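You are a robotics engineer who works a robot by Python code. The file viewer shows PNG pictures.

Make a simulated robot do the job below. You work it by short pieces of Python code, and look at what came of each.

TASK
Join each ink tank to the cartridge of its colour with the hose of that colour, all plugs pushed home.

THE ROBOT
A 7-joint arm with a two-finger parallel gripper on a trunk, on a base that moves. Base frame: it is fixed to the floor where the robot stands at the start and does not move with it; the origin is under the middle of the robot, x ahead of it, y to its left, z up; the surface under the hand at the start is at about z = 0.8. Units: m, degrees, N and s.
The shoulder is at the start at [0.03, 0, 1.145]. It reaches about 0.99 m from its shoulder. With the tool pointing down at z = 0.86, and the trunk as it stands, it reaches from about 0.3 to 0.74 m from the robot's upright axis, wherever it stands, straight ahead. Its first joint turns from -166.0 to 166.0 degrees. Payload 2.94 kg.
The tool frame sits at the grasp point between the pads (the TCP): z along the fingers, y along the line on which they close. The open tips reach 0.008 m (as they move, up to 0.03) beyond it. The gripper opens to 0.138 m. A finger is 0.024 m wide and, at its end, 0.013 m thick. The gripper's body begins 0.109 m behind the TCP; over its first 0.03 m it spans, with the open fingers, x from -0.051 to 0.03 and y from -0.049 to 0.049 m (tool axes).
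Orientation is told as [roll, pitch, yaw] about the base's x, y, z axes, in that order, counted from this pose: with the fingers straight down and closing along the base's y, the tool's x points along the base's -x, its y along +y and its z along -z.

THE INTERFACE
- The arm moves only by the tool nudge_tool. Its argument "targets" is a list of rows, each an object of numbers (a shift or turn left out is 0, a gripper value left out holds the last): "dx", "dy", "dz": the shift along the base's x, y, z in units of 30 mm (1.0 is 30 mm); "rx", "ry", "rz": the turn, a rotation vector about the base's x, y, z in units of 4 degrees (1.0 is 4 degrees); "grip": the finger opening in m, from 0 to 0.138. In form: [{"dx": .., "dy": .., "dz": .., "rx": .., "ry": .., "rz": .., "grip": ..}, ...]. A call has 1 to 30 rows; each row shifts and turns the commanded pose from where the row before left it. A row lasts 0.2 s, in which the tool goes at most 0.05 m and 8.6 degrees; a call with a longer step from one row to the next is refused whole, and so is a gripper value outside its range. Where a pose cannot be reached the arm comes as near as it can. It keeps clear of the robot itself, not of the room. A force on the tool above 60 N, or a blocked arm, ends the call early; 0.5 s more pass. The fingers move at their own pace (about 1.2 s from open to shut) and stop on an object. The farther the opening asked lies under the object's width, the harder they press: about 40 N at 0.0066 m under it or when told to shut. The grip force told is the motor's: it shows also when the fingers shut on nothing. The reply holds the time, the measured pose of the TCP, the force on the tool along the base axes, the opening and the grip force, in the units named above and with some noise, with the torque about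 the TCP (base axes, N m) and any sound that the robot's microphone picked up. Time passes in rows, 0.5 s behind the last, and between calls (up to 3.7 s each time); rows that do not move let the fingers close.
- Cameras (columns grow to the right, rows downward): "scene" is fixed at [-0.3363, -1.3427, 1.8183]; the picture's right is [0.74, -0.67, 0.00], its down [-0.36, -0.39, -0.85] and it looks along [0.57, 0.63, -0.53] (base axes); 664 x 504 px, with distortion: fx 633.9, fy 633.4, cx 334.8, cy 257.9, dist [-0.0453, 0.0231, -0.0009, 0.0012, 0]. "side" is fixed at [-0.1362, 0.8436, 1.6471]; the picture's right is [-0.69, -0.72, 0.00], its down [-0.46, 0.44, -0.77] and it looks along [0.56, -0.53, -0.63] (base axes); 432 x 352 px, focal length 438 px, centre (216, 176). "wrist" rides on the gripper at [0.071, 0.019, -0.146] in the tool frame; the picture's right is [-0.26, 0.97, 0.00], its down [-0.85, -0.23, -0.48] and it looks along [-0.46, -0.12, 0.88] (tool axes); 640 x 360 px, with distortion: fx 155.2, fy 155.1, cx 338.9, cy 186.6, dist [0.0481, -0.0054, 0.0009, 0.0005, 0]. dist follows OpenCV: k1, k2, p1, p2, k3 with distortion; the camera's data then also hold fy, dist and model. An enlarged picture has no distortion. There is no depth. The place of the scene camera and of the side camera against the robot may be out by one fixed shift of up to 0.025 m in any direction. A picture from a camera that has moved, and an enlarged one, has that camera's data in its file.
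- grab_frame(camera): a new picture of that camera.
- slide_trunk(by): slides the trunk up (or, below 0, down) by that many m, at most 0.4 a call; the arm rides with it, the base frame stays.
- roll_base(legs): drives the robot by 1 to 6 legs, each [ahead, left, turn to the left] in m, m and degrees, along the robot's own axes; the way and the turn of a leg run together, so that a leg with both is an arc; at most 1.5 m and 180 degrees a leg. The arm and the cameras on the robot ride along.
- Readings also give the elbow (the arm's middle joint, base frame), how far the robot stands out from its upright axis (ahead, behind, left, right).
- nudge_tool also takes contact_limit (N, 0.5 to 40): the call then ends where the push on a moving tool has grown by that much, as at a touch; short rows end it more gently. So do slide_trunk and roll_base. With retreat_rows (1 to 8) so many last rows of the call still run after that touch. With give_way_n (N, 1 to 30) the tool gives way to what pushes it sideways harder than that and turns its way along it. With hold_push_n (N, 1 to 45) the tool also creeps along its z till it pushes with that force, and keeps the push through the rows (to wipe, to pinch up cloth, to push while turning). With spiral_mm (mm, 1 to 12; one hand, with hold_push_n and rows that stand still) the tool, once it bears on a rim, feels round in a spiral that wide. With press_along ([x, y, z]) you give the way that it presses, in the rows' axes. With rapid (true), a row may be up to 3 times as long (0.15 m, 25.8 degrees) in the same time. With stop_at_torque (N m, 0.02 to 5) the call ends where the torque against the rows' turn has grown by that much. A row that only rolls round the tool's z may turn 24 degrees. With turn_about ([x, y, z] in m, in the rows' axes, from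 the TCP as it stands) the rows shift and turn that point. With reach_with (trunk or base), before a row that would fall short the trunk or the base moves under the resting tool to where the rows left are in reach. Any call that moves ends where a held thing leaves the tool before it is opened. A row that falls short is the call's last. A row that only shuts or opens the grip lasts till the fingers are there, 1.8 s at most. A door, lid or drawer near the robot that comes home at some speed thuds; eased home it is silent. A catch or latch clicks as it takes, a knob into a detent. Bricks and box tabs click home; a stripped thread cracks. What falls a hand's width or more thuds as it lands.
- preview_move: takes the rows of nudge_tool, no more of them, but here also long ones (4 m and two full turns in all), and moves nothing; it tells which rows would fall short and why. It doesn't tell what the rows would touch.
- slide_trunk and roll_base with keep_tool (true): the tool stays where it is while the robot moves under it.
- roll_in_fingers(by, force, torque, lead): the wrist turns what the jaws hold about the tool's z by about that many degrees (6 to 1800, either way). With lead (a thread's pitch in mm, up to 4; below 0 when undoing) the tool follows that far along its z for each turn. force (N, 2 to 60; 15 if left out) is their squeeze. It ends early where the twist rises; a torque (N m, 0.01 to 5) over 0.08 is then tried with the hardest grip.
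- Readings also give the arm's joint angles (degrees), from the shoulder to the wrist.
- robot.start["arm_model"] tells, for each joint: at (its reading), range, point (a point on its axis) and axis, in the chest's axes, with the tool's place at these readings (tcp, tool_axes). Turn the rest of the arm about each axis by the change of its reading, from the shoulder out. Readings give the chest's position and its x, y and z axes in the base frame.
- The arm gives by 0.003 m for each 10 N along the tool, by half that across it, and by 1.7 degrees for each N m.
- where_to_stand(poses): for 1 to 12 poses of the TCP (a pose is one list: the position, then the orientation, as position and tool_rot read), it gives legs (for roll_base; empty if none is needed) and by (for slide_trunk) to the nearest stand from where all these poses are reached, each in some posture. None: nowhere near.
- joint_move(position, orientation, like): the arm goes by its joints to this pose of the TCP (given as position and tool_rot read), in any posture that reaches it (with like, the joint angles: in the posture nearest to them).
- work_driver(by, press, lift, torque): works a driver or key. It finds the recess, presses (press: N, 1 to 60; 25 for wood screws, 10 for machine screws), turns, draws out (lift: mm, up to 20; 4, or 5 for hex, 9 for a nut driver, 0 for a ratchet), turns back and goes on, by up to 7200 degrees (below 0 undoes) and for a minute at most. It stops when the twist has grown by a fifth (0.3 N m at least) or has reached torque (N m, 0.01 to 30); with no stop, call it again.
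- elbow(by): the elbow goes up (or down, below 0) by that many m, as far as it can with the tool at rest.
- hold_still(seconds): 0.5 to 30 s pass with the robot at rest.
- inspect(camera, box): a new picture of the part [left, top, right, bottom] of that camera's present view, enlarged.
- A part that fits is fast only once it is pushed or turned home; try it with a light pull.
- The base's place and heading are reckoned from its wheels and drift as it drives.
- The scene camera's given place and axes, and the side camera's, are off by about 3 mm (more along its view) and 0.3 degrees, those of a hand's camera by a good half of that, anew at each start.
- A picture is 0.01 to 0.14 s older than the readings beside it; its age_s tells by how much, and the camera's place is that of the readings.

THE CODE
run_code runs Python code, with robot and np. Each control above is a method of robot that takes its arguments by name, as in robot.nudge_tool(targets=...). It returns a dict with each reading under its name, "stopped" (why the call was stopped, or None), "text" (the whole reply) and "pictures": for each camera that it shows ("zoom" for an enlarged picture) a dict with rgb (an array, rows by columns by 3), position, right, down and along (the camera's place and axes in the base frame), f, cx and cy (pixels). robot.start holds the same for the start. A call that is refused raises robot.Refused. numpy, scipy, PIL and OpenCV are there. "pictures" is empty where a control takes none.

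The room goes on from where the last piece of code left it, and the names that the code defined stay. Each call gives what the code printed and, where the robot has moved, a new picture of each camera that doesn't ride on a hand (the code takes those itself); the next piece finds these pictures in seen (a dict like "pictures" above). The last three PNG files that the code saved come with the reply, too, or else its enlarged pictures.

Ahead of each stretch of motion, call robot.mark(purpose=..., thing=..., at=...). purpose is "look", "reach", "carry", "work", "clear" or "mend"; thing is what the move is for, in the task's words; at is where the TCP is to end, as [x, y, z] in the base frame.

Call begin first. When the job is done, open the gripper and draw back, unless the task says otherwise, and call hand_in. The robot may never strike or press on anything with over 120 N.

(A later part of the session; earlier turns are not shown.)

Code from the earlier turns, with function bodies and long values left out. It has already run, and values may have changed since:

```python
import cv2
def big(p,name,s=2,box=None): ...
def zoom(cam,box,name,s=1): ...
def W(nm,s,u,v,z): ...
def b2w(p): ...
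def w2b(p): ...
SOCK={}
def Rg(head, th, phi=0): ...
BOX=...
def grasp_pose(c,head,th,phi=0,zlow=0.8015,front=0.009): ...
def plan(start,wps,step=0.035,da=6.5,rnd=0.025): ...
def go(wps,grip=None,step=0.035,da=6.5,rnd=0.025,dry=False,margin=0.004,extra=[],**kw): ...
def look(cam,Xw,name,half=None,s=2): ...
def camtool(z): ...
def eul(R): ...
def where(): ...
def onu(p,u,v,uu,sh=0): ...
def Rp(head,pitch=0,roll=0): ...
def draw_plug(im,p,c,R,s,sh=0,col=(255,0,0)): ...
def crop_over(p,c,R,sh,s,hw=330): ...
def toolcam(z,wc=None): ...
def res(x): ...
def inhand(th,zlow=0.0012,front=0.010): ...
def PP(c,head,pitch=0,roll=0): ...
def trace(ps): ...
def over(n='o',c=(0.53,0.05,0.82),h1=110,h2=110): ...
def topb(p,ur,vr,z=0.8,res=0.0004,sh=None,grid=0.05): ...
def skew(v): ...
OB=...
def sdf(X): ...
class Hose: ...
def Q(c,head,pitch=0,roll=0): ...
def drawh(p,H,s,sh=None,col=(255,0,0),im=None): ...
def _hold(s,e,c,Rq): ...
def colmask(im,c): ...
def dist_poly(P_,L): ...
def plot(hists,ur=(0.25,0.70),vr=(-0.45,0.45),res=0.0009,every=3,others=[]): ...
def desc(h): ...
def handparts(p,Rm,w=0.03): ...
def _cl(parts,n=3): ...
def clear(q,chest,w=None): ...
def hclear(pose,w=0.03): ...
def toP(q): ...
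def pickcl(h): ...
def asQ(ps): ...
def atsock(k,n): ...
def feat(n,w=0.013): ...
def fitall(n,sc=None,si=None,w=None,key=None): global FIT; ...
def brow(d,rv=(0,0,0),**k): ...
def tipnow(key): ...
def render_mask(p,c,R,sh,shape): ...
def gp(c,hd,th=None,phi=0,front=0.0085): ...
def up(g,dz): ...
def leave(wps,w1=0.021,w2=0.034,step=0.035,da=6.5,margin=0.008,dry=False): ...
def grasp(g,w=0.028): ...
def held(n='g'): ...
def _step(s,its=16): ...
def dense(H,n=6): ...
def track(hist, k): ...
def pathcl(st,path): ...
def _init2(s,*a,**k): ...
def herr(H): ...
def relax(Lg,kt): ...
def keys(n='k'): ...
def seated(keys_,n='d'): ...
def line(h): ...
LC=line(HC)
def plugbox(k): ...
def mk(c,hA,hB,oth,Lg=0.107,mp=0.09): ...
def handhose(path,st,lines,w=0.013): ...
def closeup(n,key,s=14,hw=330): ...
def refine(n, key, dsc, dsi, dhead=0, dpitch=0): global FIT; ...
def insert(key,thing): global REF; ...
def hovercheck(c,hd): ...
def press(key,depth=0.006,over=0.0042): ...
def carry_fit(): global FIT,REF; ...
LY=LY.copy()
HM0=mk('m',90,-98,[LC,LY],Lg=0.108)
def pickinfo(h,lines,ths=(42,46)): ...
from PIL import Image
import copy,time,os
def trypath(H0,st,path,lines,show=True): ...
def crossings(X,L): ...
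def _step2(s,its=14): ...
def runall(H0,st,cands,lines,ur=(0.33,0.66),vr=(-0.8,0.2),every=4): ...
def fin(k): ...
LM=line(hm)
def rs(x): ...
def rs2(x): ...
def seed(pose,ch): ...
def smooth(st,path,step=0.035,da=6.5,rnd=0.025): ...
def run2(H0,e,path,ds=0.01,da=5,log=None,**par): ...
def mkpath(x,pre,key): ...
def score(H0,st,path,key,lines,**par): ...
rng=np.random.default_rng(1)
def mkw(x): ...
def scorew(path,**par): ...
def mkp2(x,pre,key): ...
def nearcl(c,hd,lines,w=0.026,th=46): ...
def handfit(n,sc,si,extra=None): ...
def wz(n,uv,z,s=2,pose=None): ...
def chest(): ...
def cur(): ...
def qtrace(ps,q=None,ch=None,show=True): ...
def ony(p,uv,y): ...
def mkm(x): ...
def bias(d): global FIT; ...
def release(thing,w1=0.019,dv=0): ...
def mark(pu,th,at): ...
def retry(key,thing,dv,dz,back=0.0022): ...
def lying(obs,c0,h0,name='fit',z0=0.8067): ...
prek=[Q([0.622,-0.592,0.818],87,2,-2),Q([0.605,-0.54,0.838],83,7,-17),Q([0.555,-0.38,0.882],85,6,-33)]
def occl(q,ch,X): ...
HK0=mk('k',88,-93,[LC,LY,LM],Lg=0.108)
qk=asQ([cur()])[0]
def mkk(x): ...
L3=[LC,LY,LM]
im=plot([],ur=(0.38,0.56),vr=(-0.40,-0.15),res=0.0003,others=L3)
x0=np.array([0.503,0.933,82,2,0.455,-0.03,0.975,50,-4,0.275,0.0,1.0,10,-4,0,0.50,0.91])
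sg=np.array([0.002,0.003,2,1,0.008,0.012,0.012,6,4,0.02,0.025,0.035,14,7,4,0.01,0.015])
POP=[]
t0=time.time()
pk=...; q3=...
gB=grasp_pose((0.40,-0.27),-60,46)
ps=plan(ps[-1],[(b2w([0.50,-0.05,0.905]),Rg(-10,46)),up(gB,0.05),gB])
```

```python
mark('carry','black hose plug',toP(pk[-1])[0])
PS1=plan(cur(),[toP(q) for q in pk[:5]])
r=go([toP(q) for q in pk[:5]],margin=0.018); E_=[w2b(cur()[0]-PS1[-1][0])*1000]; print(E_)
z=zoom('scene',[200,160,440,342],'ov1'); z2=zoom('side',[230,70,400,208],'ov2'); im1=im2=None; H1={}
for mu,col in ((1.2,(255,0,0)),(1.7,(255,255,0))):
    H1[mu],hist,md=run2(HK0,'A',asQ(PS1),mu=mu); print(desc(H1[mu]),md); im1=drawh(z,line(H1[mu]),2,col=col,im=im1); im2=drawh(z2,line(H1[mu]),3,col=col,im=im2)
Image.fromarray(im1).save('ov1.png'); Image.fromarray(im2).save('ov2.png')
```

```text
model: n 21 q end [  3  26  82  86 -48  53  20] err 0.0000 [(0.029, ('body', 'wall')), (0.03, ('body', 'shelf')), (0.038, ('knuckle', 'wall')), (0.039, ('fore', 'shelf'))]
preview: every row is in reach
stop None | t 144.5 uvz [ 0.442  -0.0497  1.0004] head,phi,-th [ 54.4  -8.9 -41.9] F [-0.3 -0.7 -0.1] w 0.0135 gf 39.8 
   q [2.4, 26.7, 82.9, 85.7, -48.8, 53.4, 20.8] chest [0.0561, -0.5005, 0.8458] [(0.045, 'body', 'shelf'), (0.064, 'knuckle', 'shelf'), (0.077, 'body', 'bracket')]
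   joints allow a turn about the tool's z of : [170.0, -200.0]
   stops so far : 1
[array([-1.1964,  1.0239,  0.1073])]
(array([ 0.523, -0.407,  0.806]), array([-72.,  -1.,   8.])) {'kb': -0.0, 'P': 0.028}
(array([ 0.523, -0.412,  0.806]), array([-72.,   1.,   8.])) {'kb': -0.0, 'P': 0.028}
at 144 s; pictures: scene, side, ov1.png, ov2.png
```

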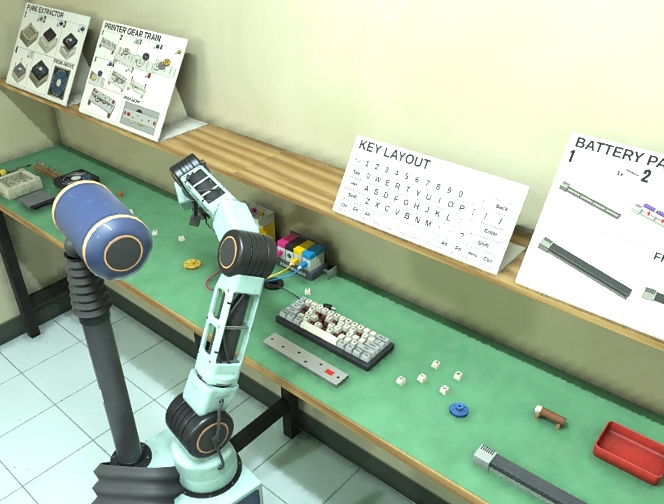

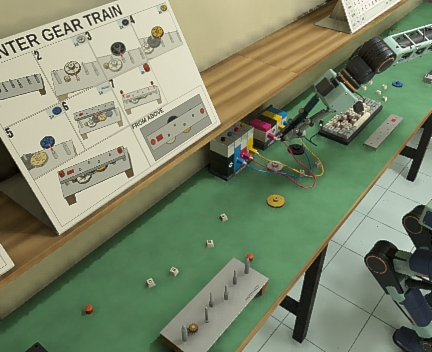

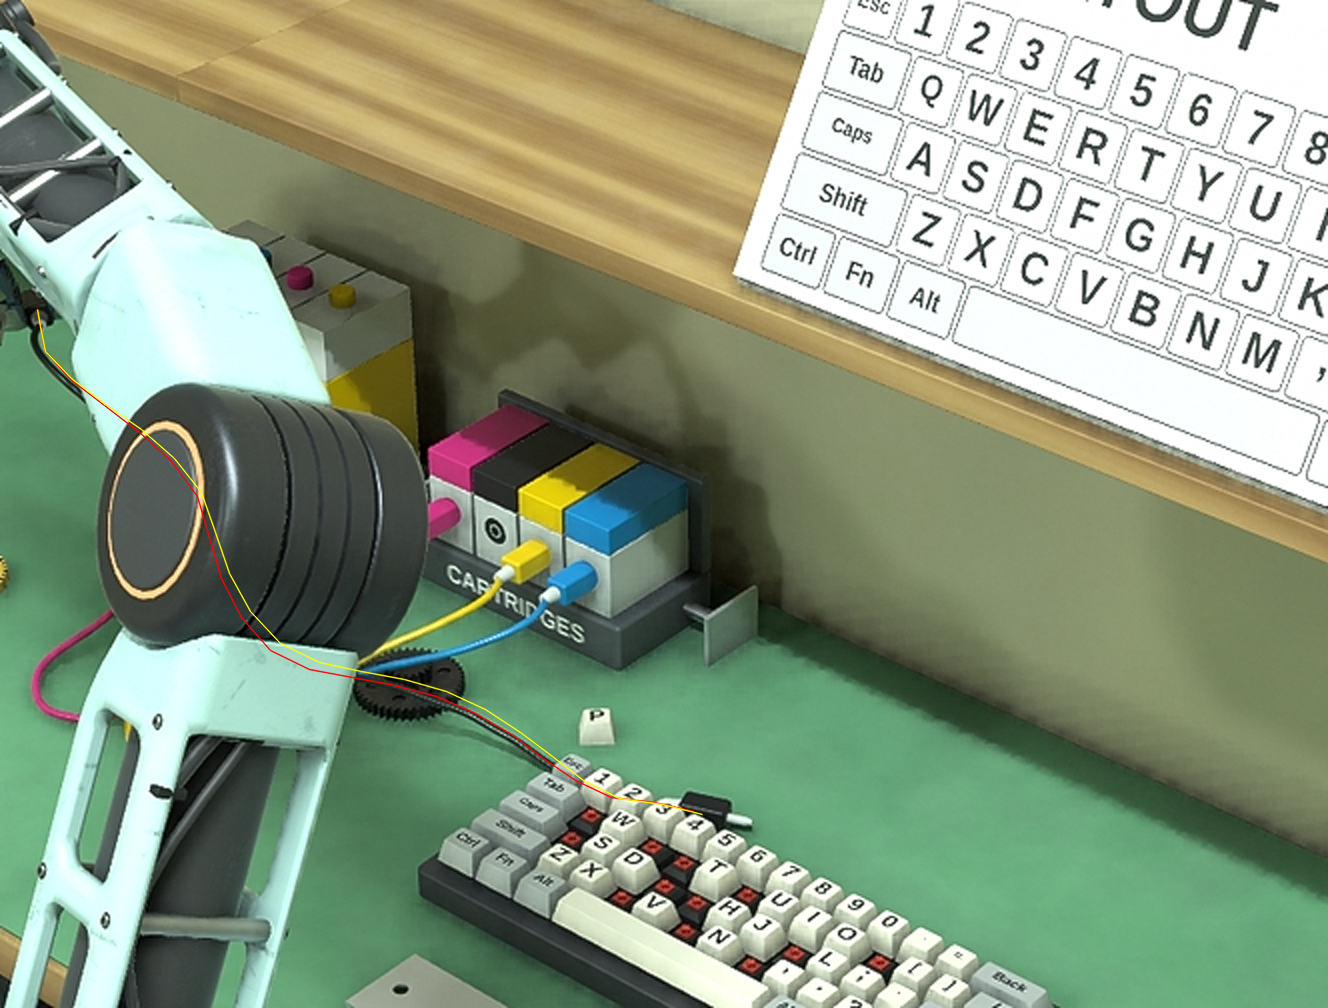

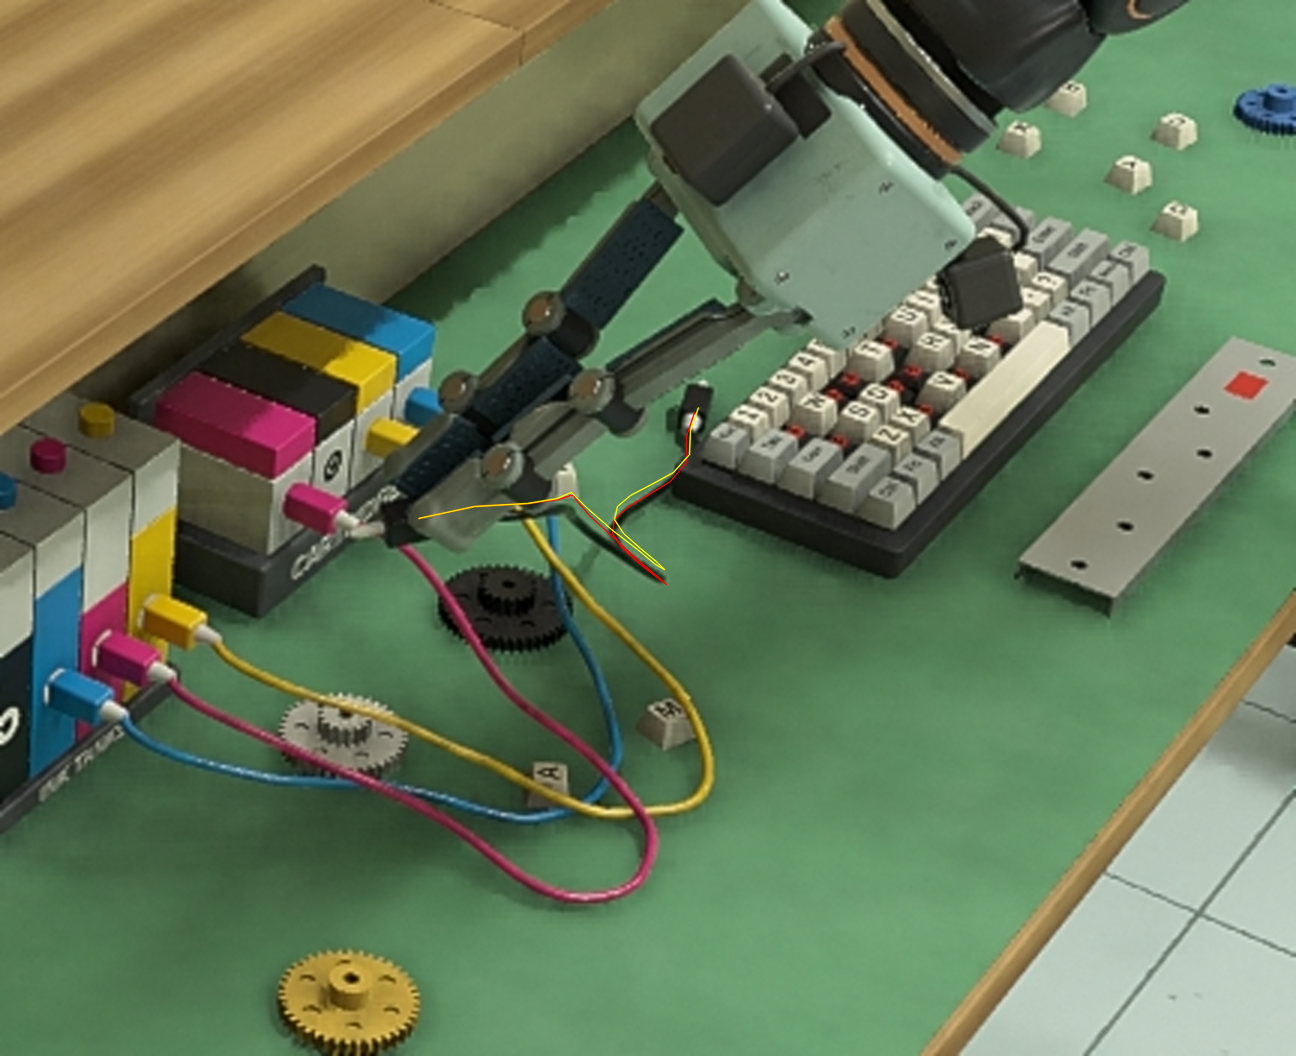

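```python
endk=[Q([0.50,0.018,0.905],1),Q([0.548,0.0238,0.869],0),Q([0.5635,0.0238,0.849],0)]
C2={'a':[Q([0.25,-0.005,1.01],8,-12)]+endk,'b':[Q([0.42,0.005,0.972],44,-6,-7),Q([0.25,-0.008,1.005],8,-12)]+endk,'c':[Q([0.41,0.015,0.965],44,-6,-7),Q([0.245,-0.01,1.0],8,-12)]+endk}
ims=[]
for k,pth in C2.items():
    ps=plan(cur(),[toP(q) for q in pth],step=0.032,da=6); qs_,e_,c_=qtrace(ps,show=False); print(k,len(ps),e_[:,0].min().round(3),qs_[-1].round(),min(c_))
    for mu in (1.2,1.7):
        h,hist,md=run2(H1[mu],'A',asQ(ps)+fin('Tk')[1:]); c,e=desc(h); print('   ',mu,c,e,md,nearcl(c,e[0],L3))
    ims.append(plot([hist],ur=(0.2,0.62),vr=(-0.45,0.08),res=0.001,every=2,others=L3))
Image.fromarray(np.hstack(ims)).save('pl.png'); look('side',b2w([0.51,-0.36,0.81]),'a_si',s=3)
```

```text
a 21 0.116 [-45.  49.  46.  57. -79.  75.  82.] (0.028, 'knuckle', 'Tc')
    1.2 [ 0.391 -0.26   0.806] [-61.  -4.   9.] {'kb': 0.003, 'M': 0.026, 'P': 0.027} 0.02
    1.7 [ 0.405 -0.261  0.806] [-52.  -5.  11.] {'kb': -0.001, 'M': 0.029, 'P': 0.028} 0.017
b 21 0.115 [-45.  49.  45.  57. -78.  75.  82.] (0.028, 'knuckle', 'Tc')
    1.2 [ 0.397 -0.26   0.806] [-58.  -4.   9.] {'kb': 0.005, 'M': 0.018, 'P': 0.026} 0.018
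    1.7 [ 0.412 -0.261  0.806] [-49.  -5.  11.] {'kb': 0.004, 'M': 0.023, 'P': 0.026} 0.016
c 22 0.114 [-45.  49.  45.  57. -78.  75.  82.] (0.028, 'knuckle', 'Tc')
    1.2 [ 0.4   -0.262  0.806] [-58.  -4.   9.] {'kb': 0.005, 'M': 0.013, 'P': 0.026} 0.019
    1.7 [ 0.414 -0.262  0.806] [-49.  -5.  11.] {'kb': 0.005, 'M': 0.017, 'P': 0.026} 0.016
at 144 s; pictures: pl.png, a_si.png
```

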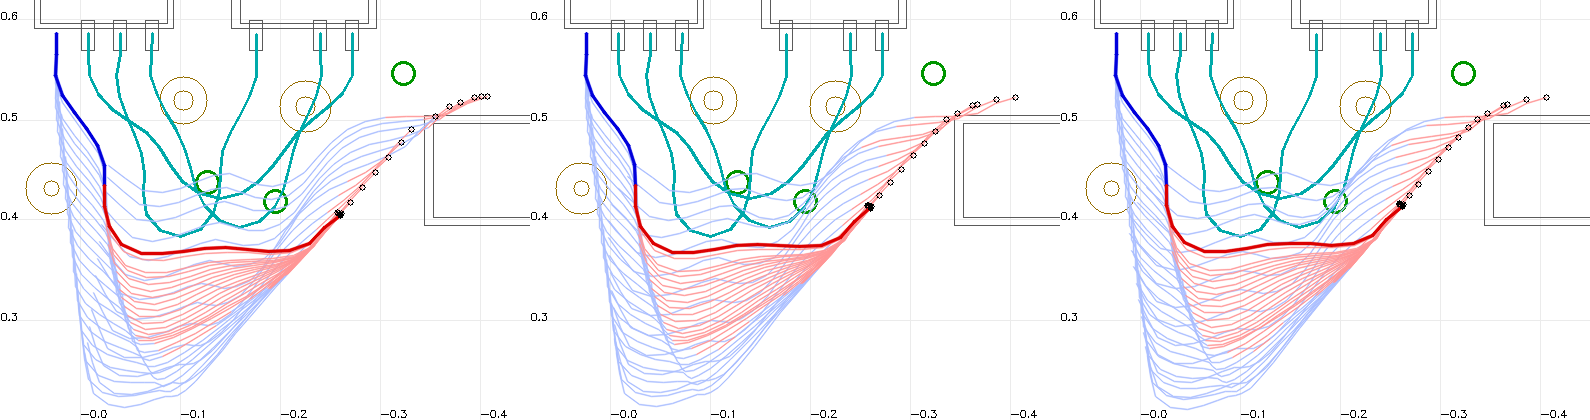

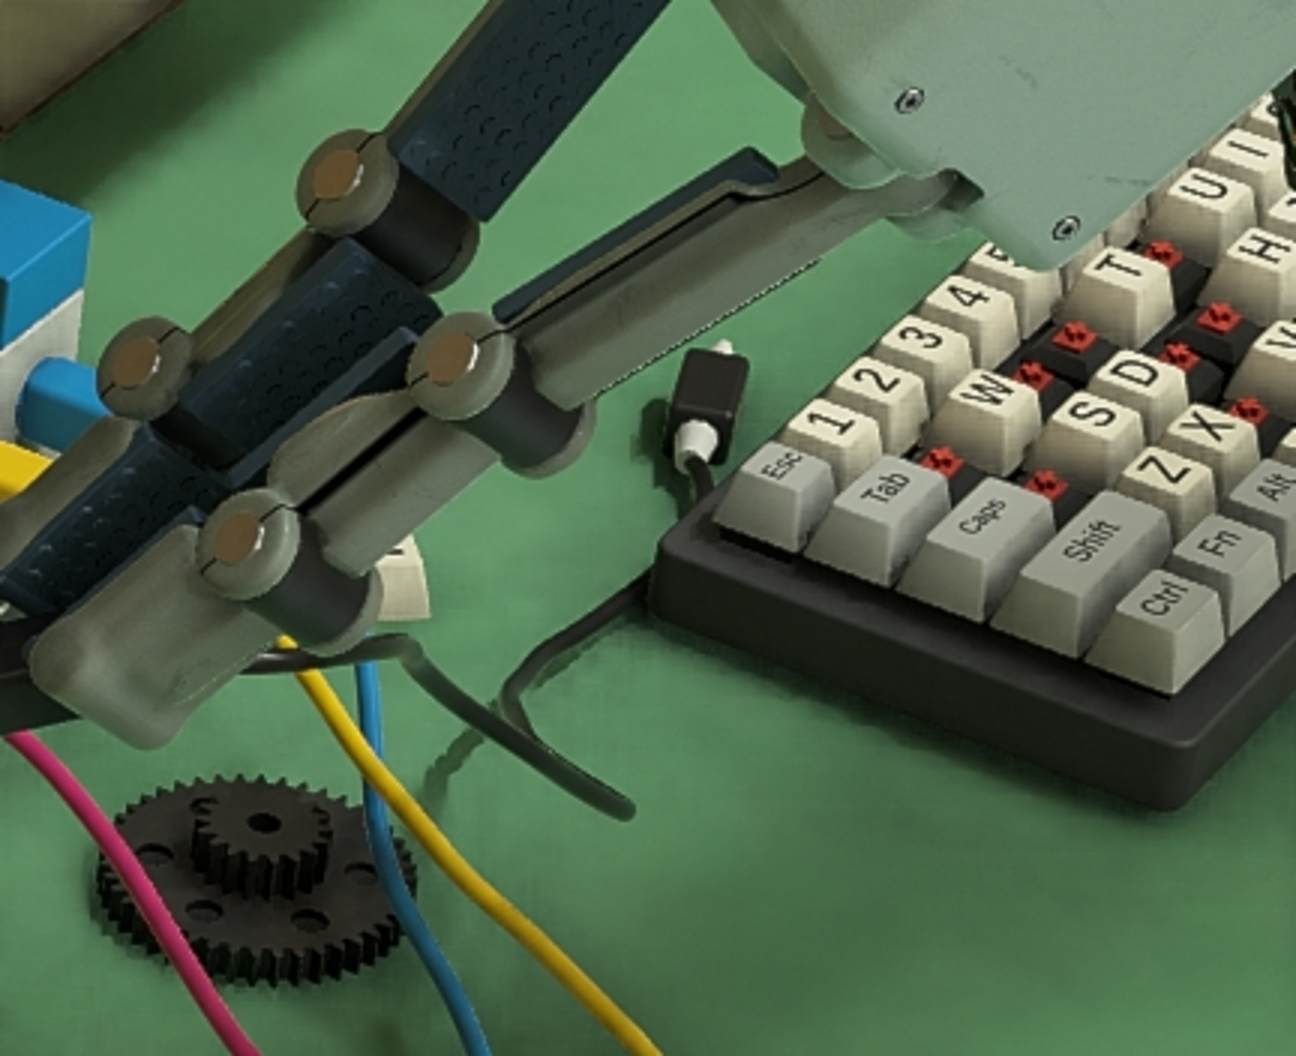

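```python
pth=[Q([0.415,-0.003,0.975],44,-6,-7),Q([0.248,-0.009,1.005],8,-12)]+endk
PS2=plan(cur(),[toP(q) for q in pth],step=0.031,da=5.8)
r=go([toP(q) for q in pth],step=0.031,da=5.8,margin=0.018); E_.append(w2b(cur()[0]-PS2[-1][0])*1000); print(E_)
h2,hist,md=run2(H1[1.7],'A',asQ(PS2)); print(desc(h2),md); atsock('Tk','i1')
```

```text
model: n 22 q end [-45  49  45  57 -78  75  82] err 0.0000 [(0.028, ('knuckle', 'Tc')), (0.042, ('knuckle', 'Tm')), (0.046, ('knuckle', 'tanks')), (0.057, ('body', 'shelf'))]
preview: every row is in reach
stop None | t 149.4 uvz [0.5397 0.0141 0.8744] head,phi,-th [  0.1   0.3 -46.2] F [-0.2 -0.1 -0.6] w 0.0135 gf 40.0 
   q [-44.6, 48.2, 45.3, 58.3, -78.2, 74.5, 82.9] chest [0.0561, -0.5005, 0.8457] [(0.028, 'knuckle', 'Tc'), (0.04, 'knuckle', 'Tm'), (0.045, 'knuckle', 'tanks')]
   joints allow a turn about the tool's z of : [90.0, -250.0]
   stops so far : 1
[array([-1.1964,  1.0239,  0.1073]), array([-0.5863, -3.839 ,  1.5467])]
(array([ 0.412, -0.261,  0.806]), array([-43.,  -5.,  11.])) {'kb': 0.004, 'M': 0.025, 'P': 0.026}
at 150 s; pictures: scene, side, i1_sc.png, i1_si.png, i1_w.png
```

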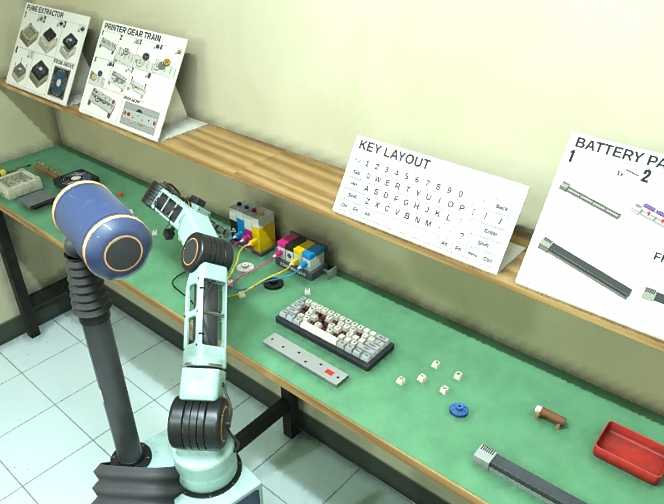

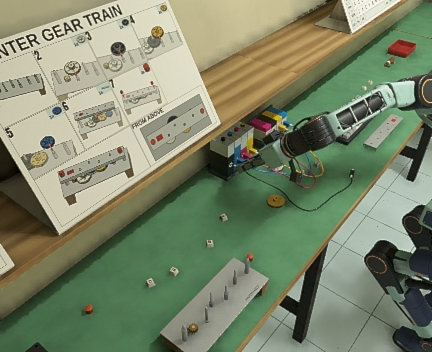

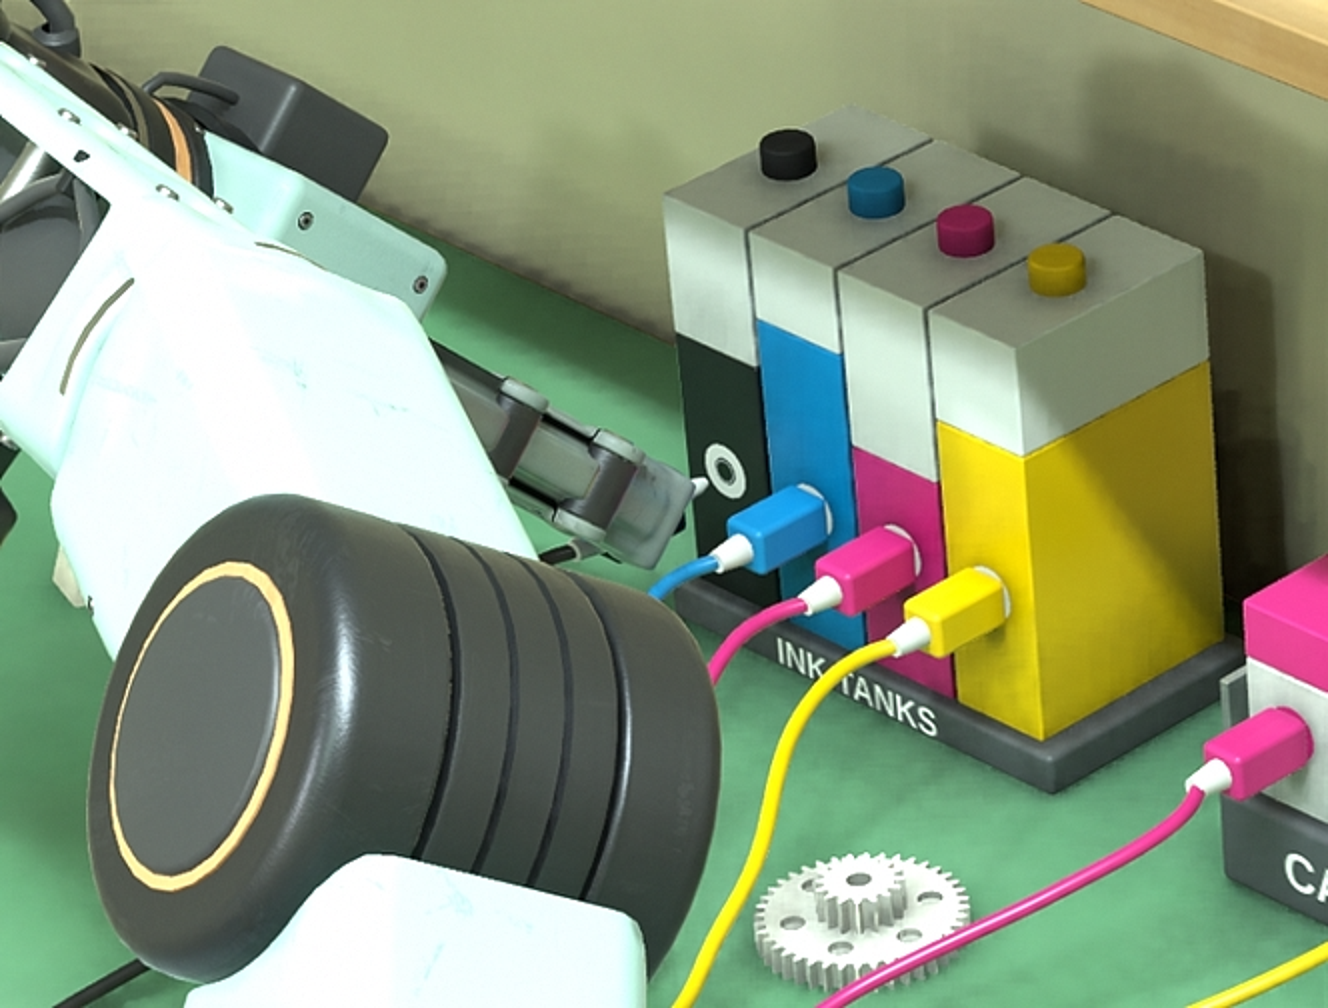

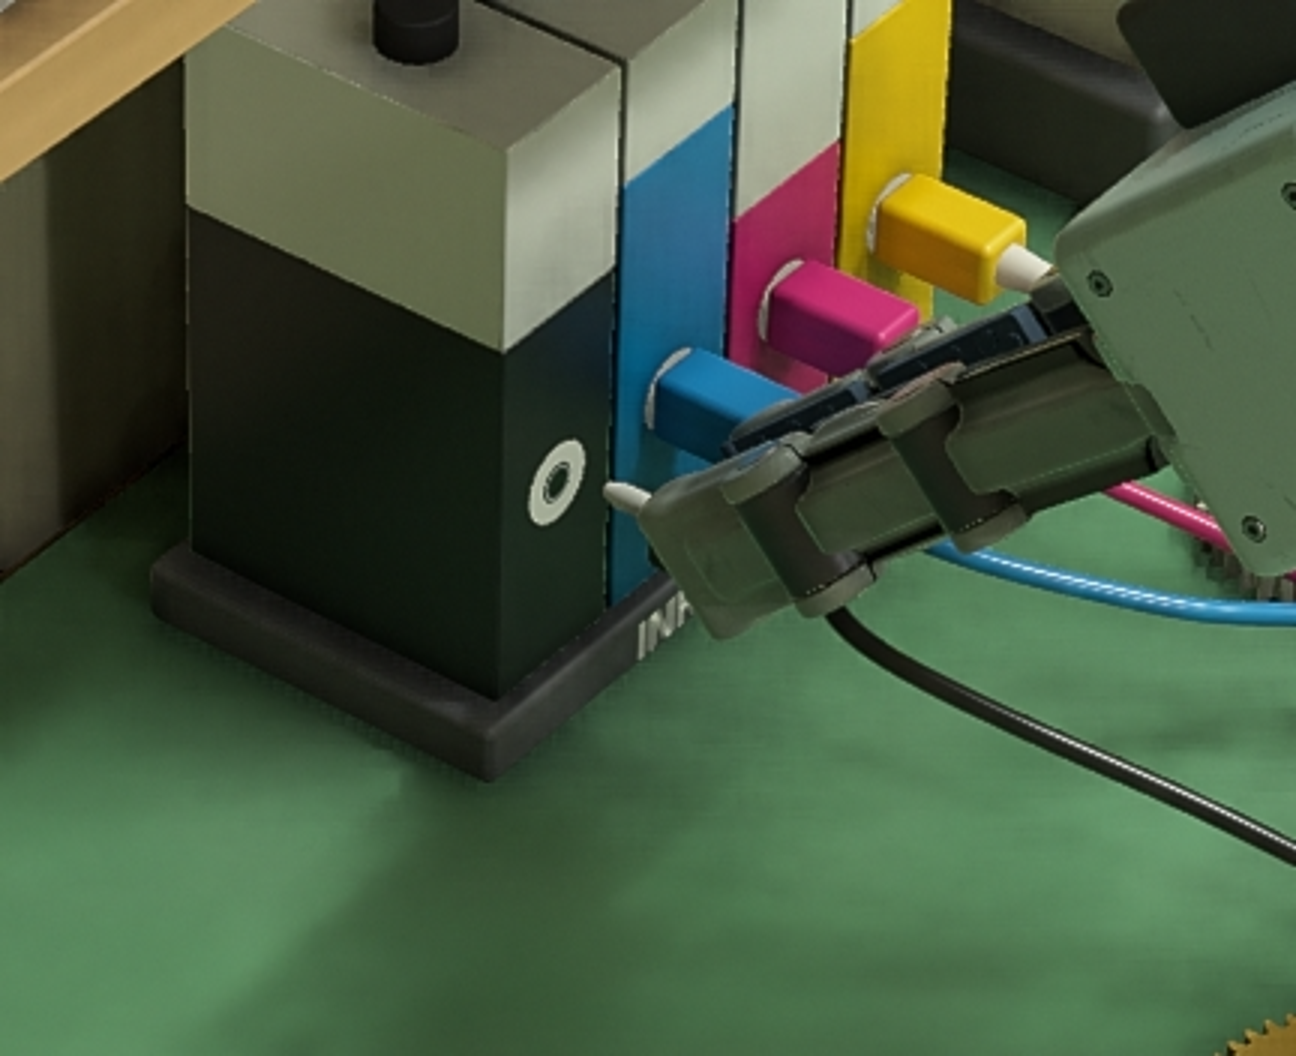

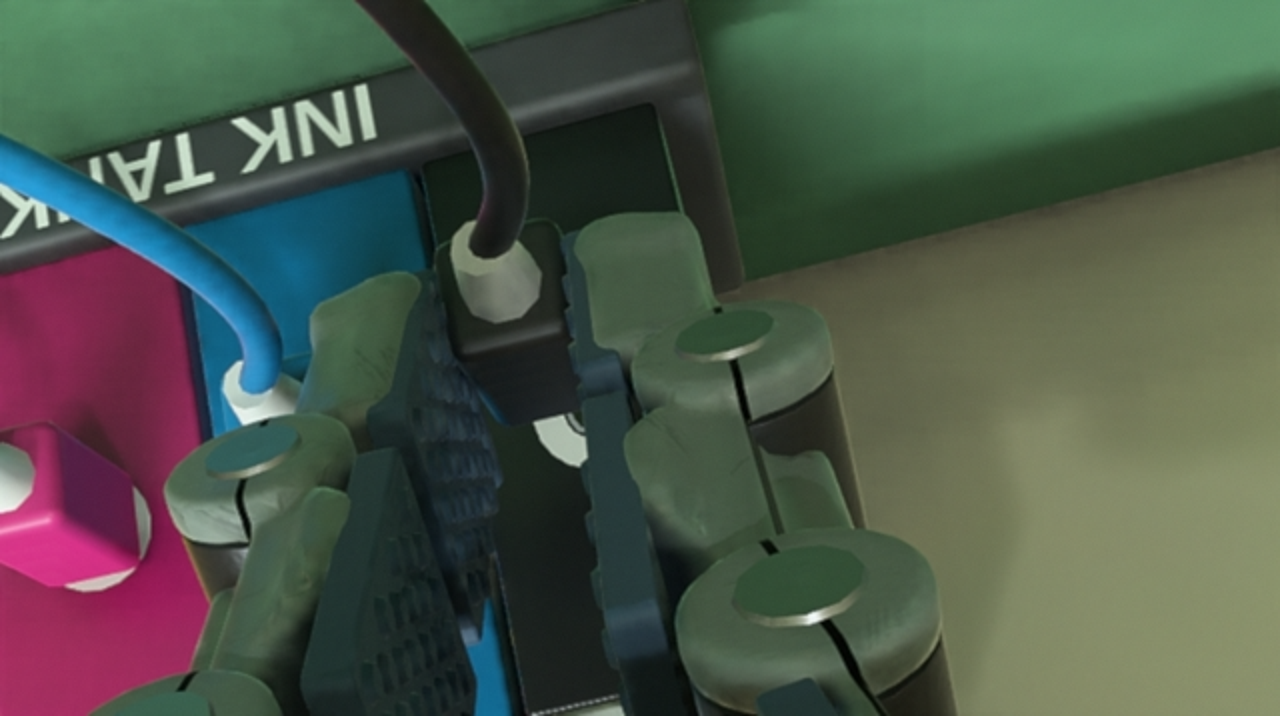

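```python
fitall('i1',sc={'Ru1':(305,221),'Ru2':(421,285),'tip':(704,482),'tail':(573,551)},si={'Lu2':(1099,283),'Ld2':(1253,528),'tip':(607,490)},w={'Tk':(593,405),'tail':(483,251),'topfront':(540,419),'botrear':(535,219)},key='Tk')
closeup('i1','Tk'); z2=zoom('side',[255,130,385,236],'ov2',3)
```

```text
offset [0.0025 0.0012 0.0003] [ 0.04 -0.18 -0.13] inhand [-0.0012  0.0003  0.0001] [-0.4  0.9  0.4] 
res [ 0.3  0.   0.1 -0.4  0.5 -0.3 -0.8 -0.9  0.3  0.1  0.   0.3  0.3 -0.3 -0.   0.9 -0.7 -1.2  1.3 -1.7] 
tip [0.5884 0.0216 0.8508] head,pitch,roll [ 0.33 -0.53 -0.09]
socket - tip (mm) [ 8.83  2.19 -1.31]
at 150 s; pictures: fit.png, close.png, ov2.png
```

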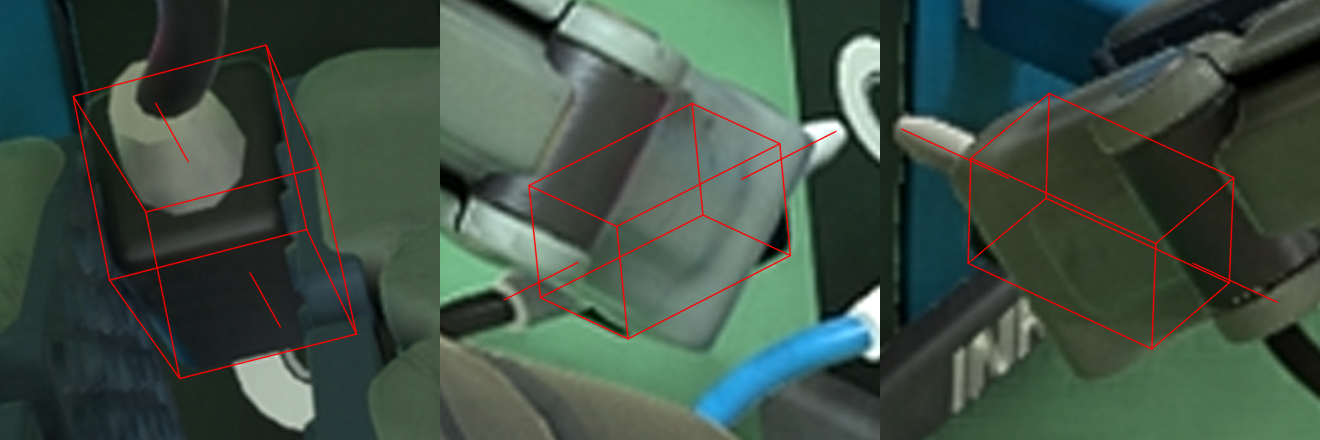

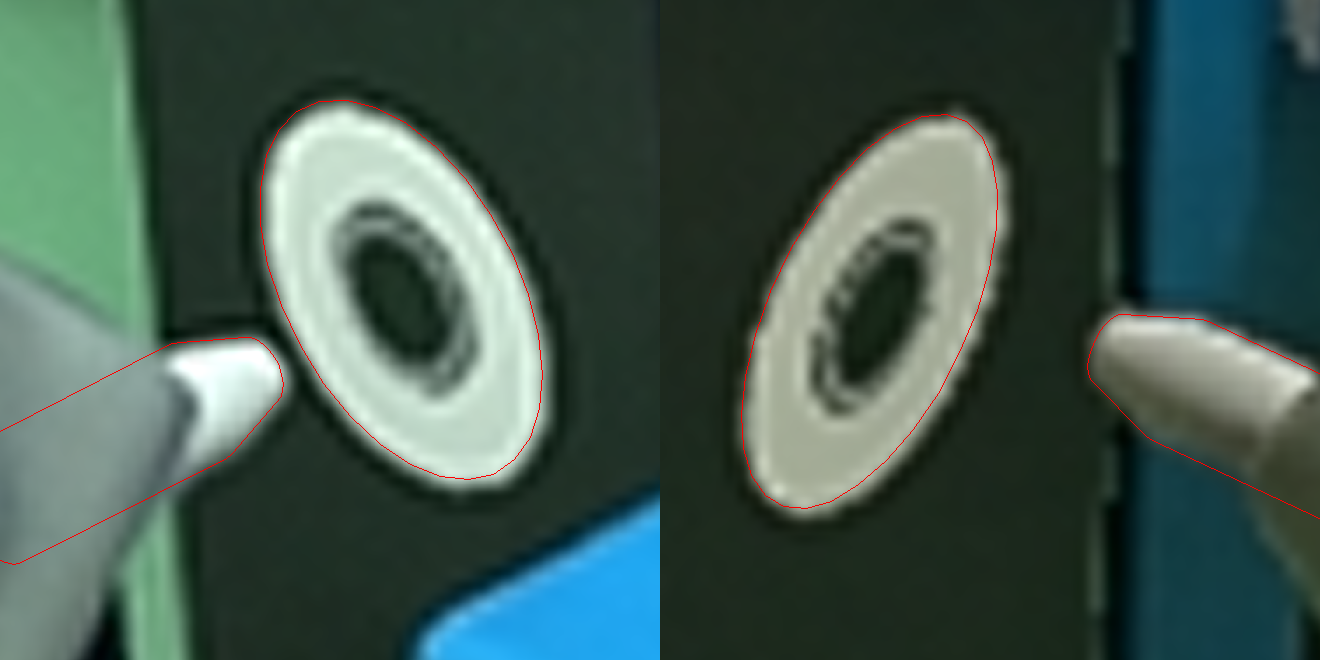

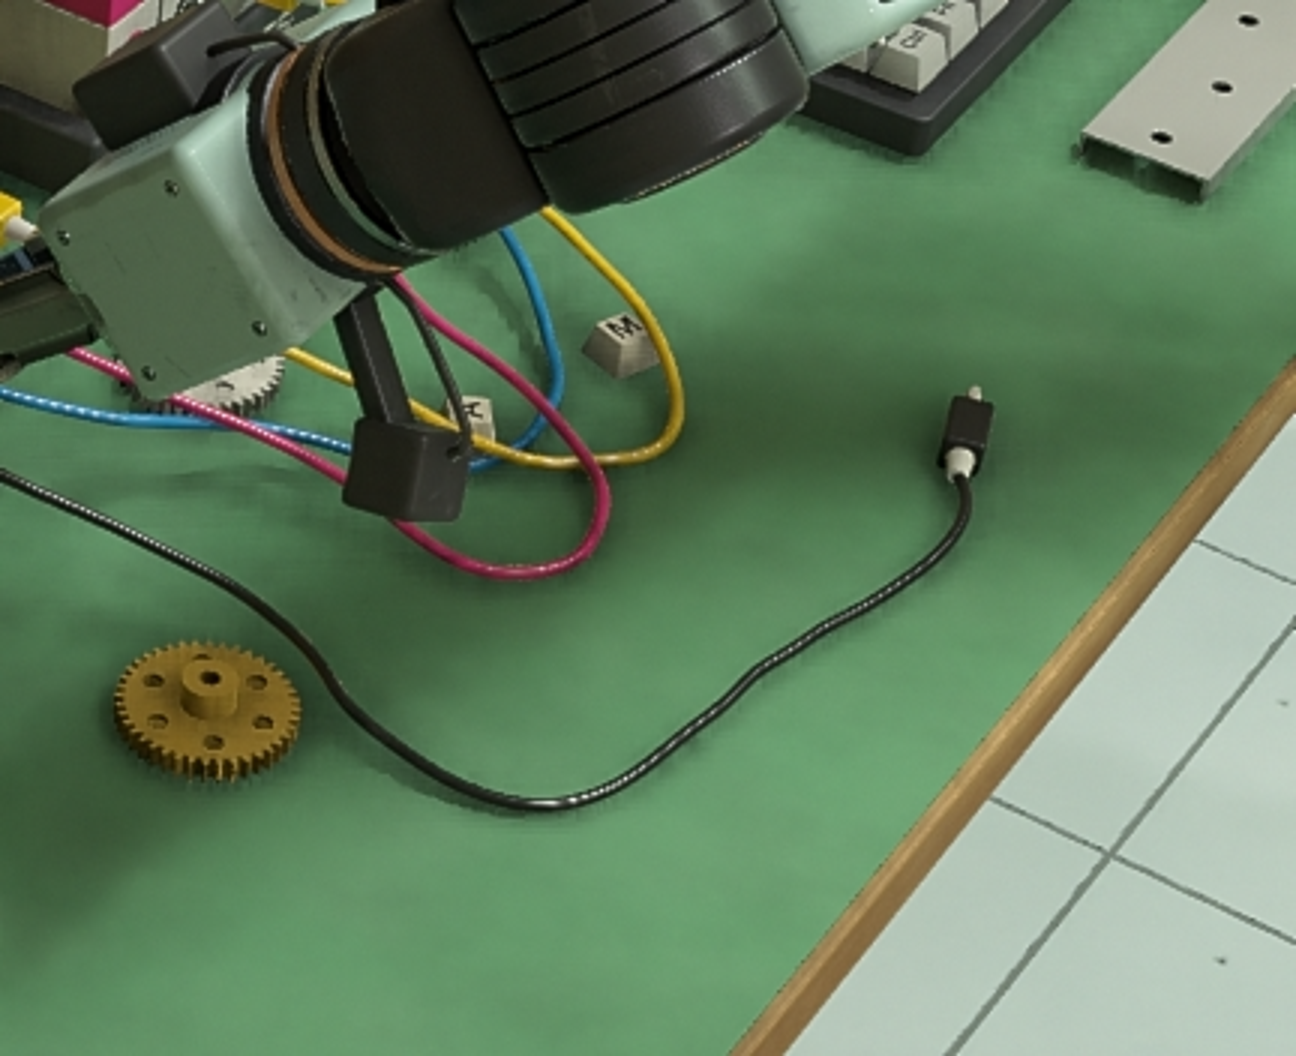

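```python
refine('i1','Tk',(-4,-2),(-5,-6),dpitch=0.2,dhead=-0.1)
BI=np.array([0,-0.0013,0.0006]); bias(BI); ok=insert('Tk','black hose plug'); print(ok); bias(-BI); seated(['Tk'])
if not ok:
    carry_fit(); tipnow('Tk'); atsock('Tk','i1'); closeup('i1','Tk')
    for k in ('sc','si','w'): os.remove('i1_%s.png'%k)
```

```text
tip refined by (mm) [0.05 0.12 0.16]
d [ 8.78  0.77 -0.87] turn [ 0. -0. -0.]
stop None | t 151.3 uvz [0.554  0.0163 0.8733] head,phi,-th [  0.1   0.2 -46.1] F [-2.3 -0.7  1.7] w 0.0135 gf 39.6 
   q [-45.1, 50.0, 44.7, 54.7, -78.2, 74.1, 80.6] chest [0.0559, -0.5006, 0.8457] [(0.017, 'knuckle', 'Tc'), (0.031, 'knuckle', 'tanks'), (0.034, 'knuckle', 'Tm')]
   joints allow a turn about the tool's z of : [90.0, -250.0]
   stops so far : 1
tip - socket (mm) [ 6.   1.3 -0.3] torque [-0.02  0.    0.  ]
stop None | t 152.8 uvz [0.5619 0.0171 0.8727] head,phi,-th [ -0.2  -0.1 -45.8] F [-10.   -3.2   0.2] w 0.0135 gf 39.4 
   q [-45.6, 51.3, 44.5, 51.8, -77.8, 74.6, 78.7] chest [0.0538, -0.4998, 0.8456] [(0.013, 'knuckle', 'Tc'), (0.026, 'knuckle', 'tanks'), (0.033, 'knuckle', 'Tm')]
   mean force : [-9.81, -5.55, 0.92]
   joints allow a turn about the tool's z of : [90.0, -250.0]
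   heard : snap
   stops so far : 1
tip - socket (mm) [12.2  2.4 -1.2] torque [-0.11  0.16 -0.18]
stop None | t 153.7 uvz [0.5617 0.0168 0.8724] head,phi,-th [  0.    0.2 -46.2] F [1.3 1.2 0.6] w 0.0135 gf 39.9 
   q [-45.2, 50.5, 44.3, 53.5, -78.1, 73.7, 79.8] chest [0.0549, -0.5003, 0.8456] [(0.014, 'knuckle', 'Tc'), (0.025, 'knuckle', 'tanks'), (0.032, 'knuckle', 'Tm')]
   mean force : [1.53, 1.77, 1.06]
   joints allow a turn about the tool's z of : [90.0, -250.0]
   stops so far : 1
tip - socket (mm) [12.8  2.  -0.6] torque [ 0.09 -0.03  0.05]
True
at 154 s; pictures: scene, side, d_seat.png
```

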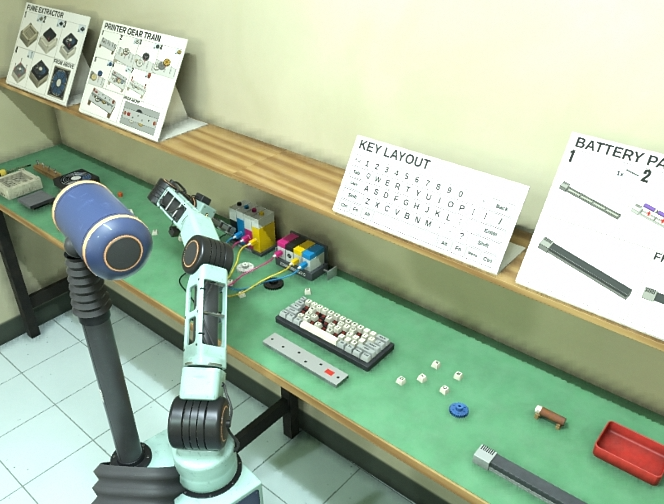

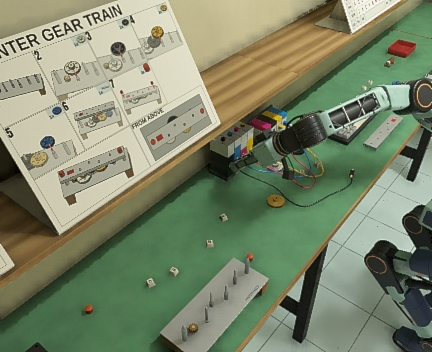

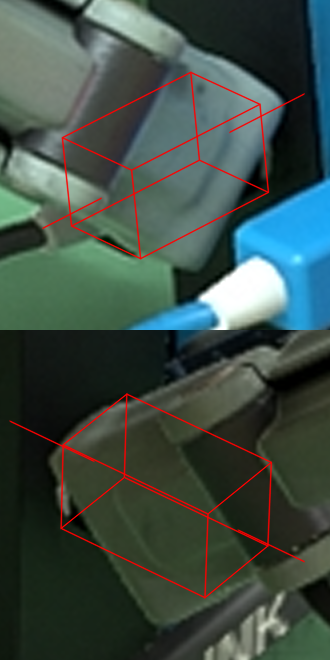

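```python
BOX['Tk']=plugbox('Tk'); OB.append(plugbox('Tk'))
X=W('ov2',3,967,432,0.8065); print(w2b(X)); look('side',X,'b_si',s=3); look('scene',X,'b_sc')
w=robot.grab_frame(camera='wrist')['pictures']['wrist']; big(w,'w.png',2); print([j['range'] for j in robot.start['arm_model']['joints']] if 'joints' in robot.start['arm_model'] else robot.start['arm_model'].keys())
```

```text
[ 0.3176 -0.2154  0.8065]
dict_keys(['at', 'range', 'point', 'axis', 'slides', 'tcp', 'tool_axes'])
at 154 s; pictures: b_si.png, b_sc.png, w.png
```

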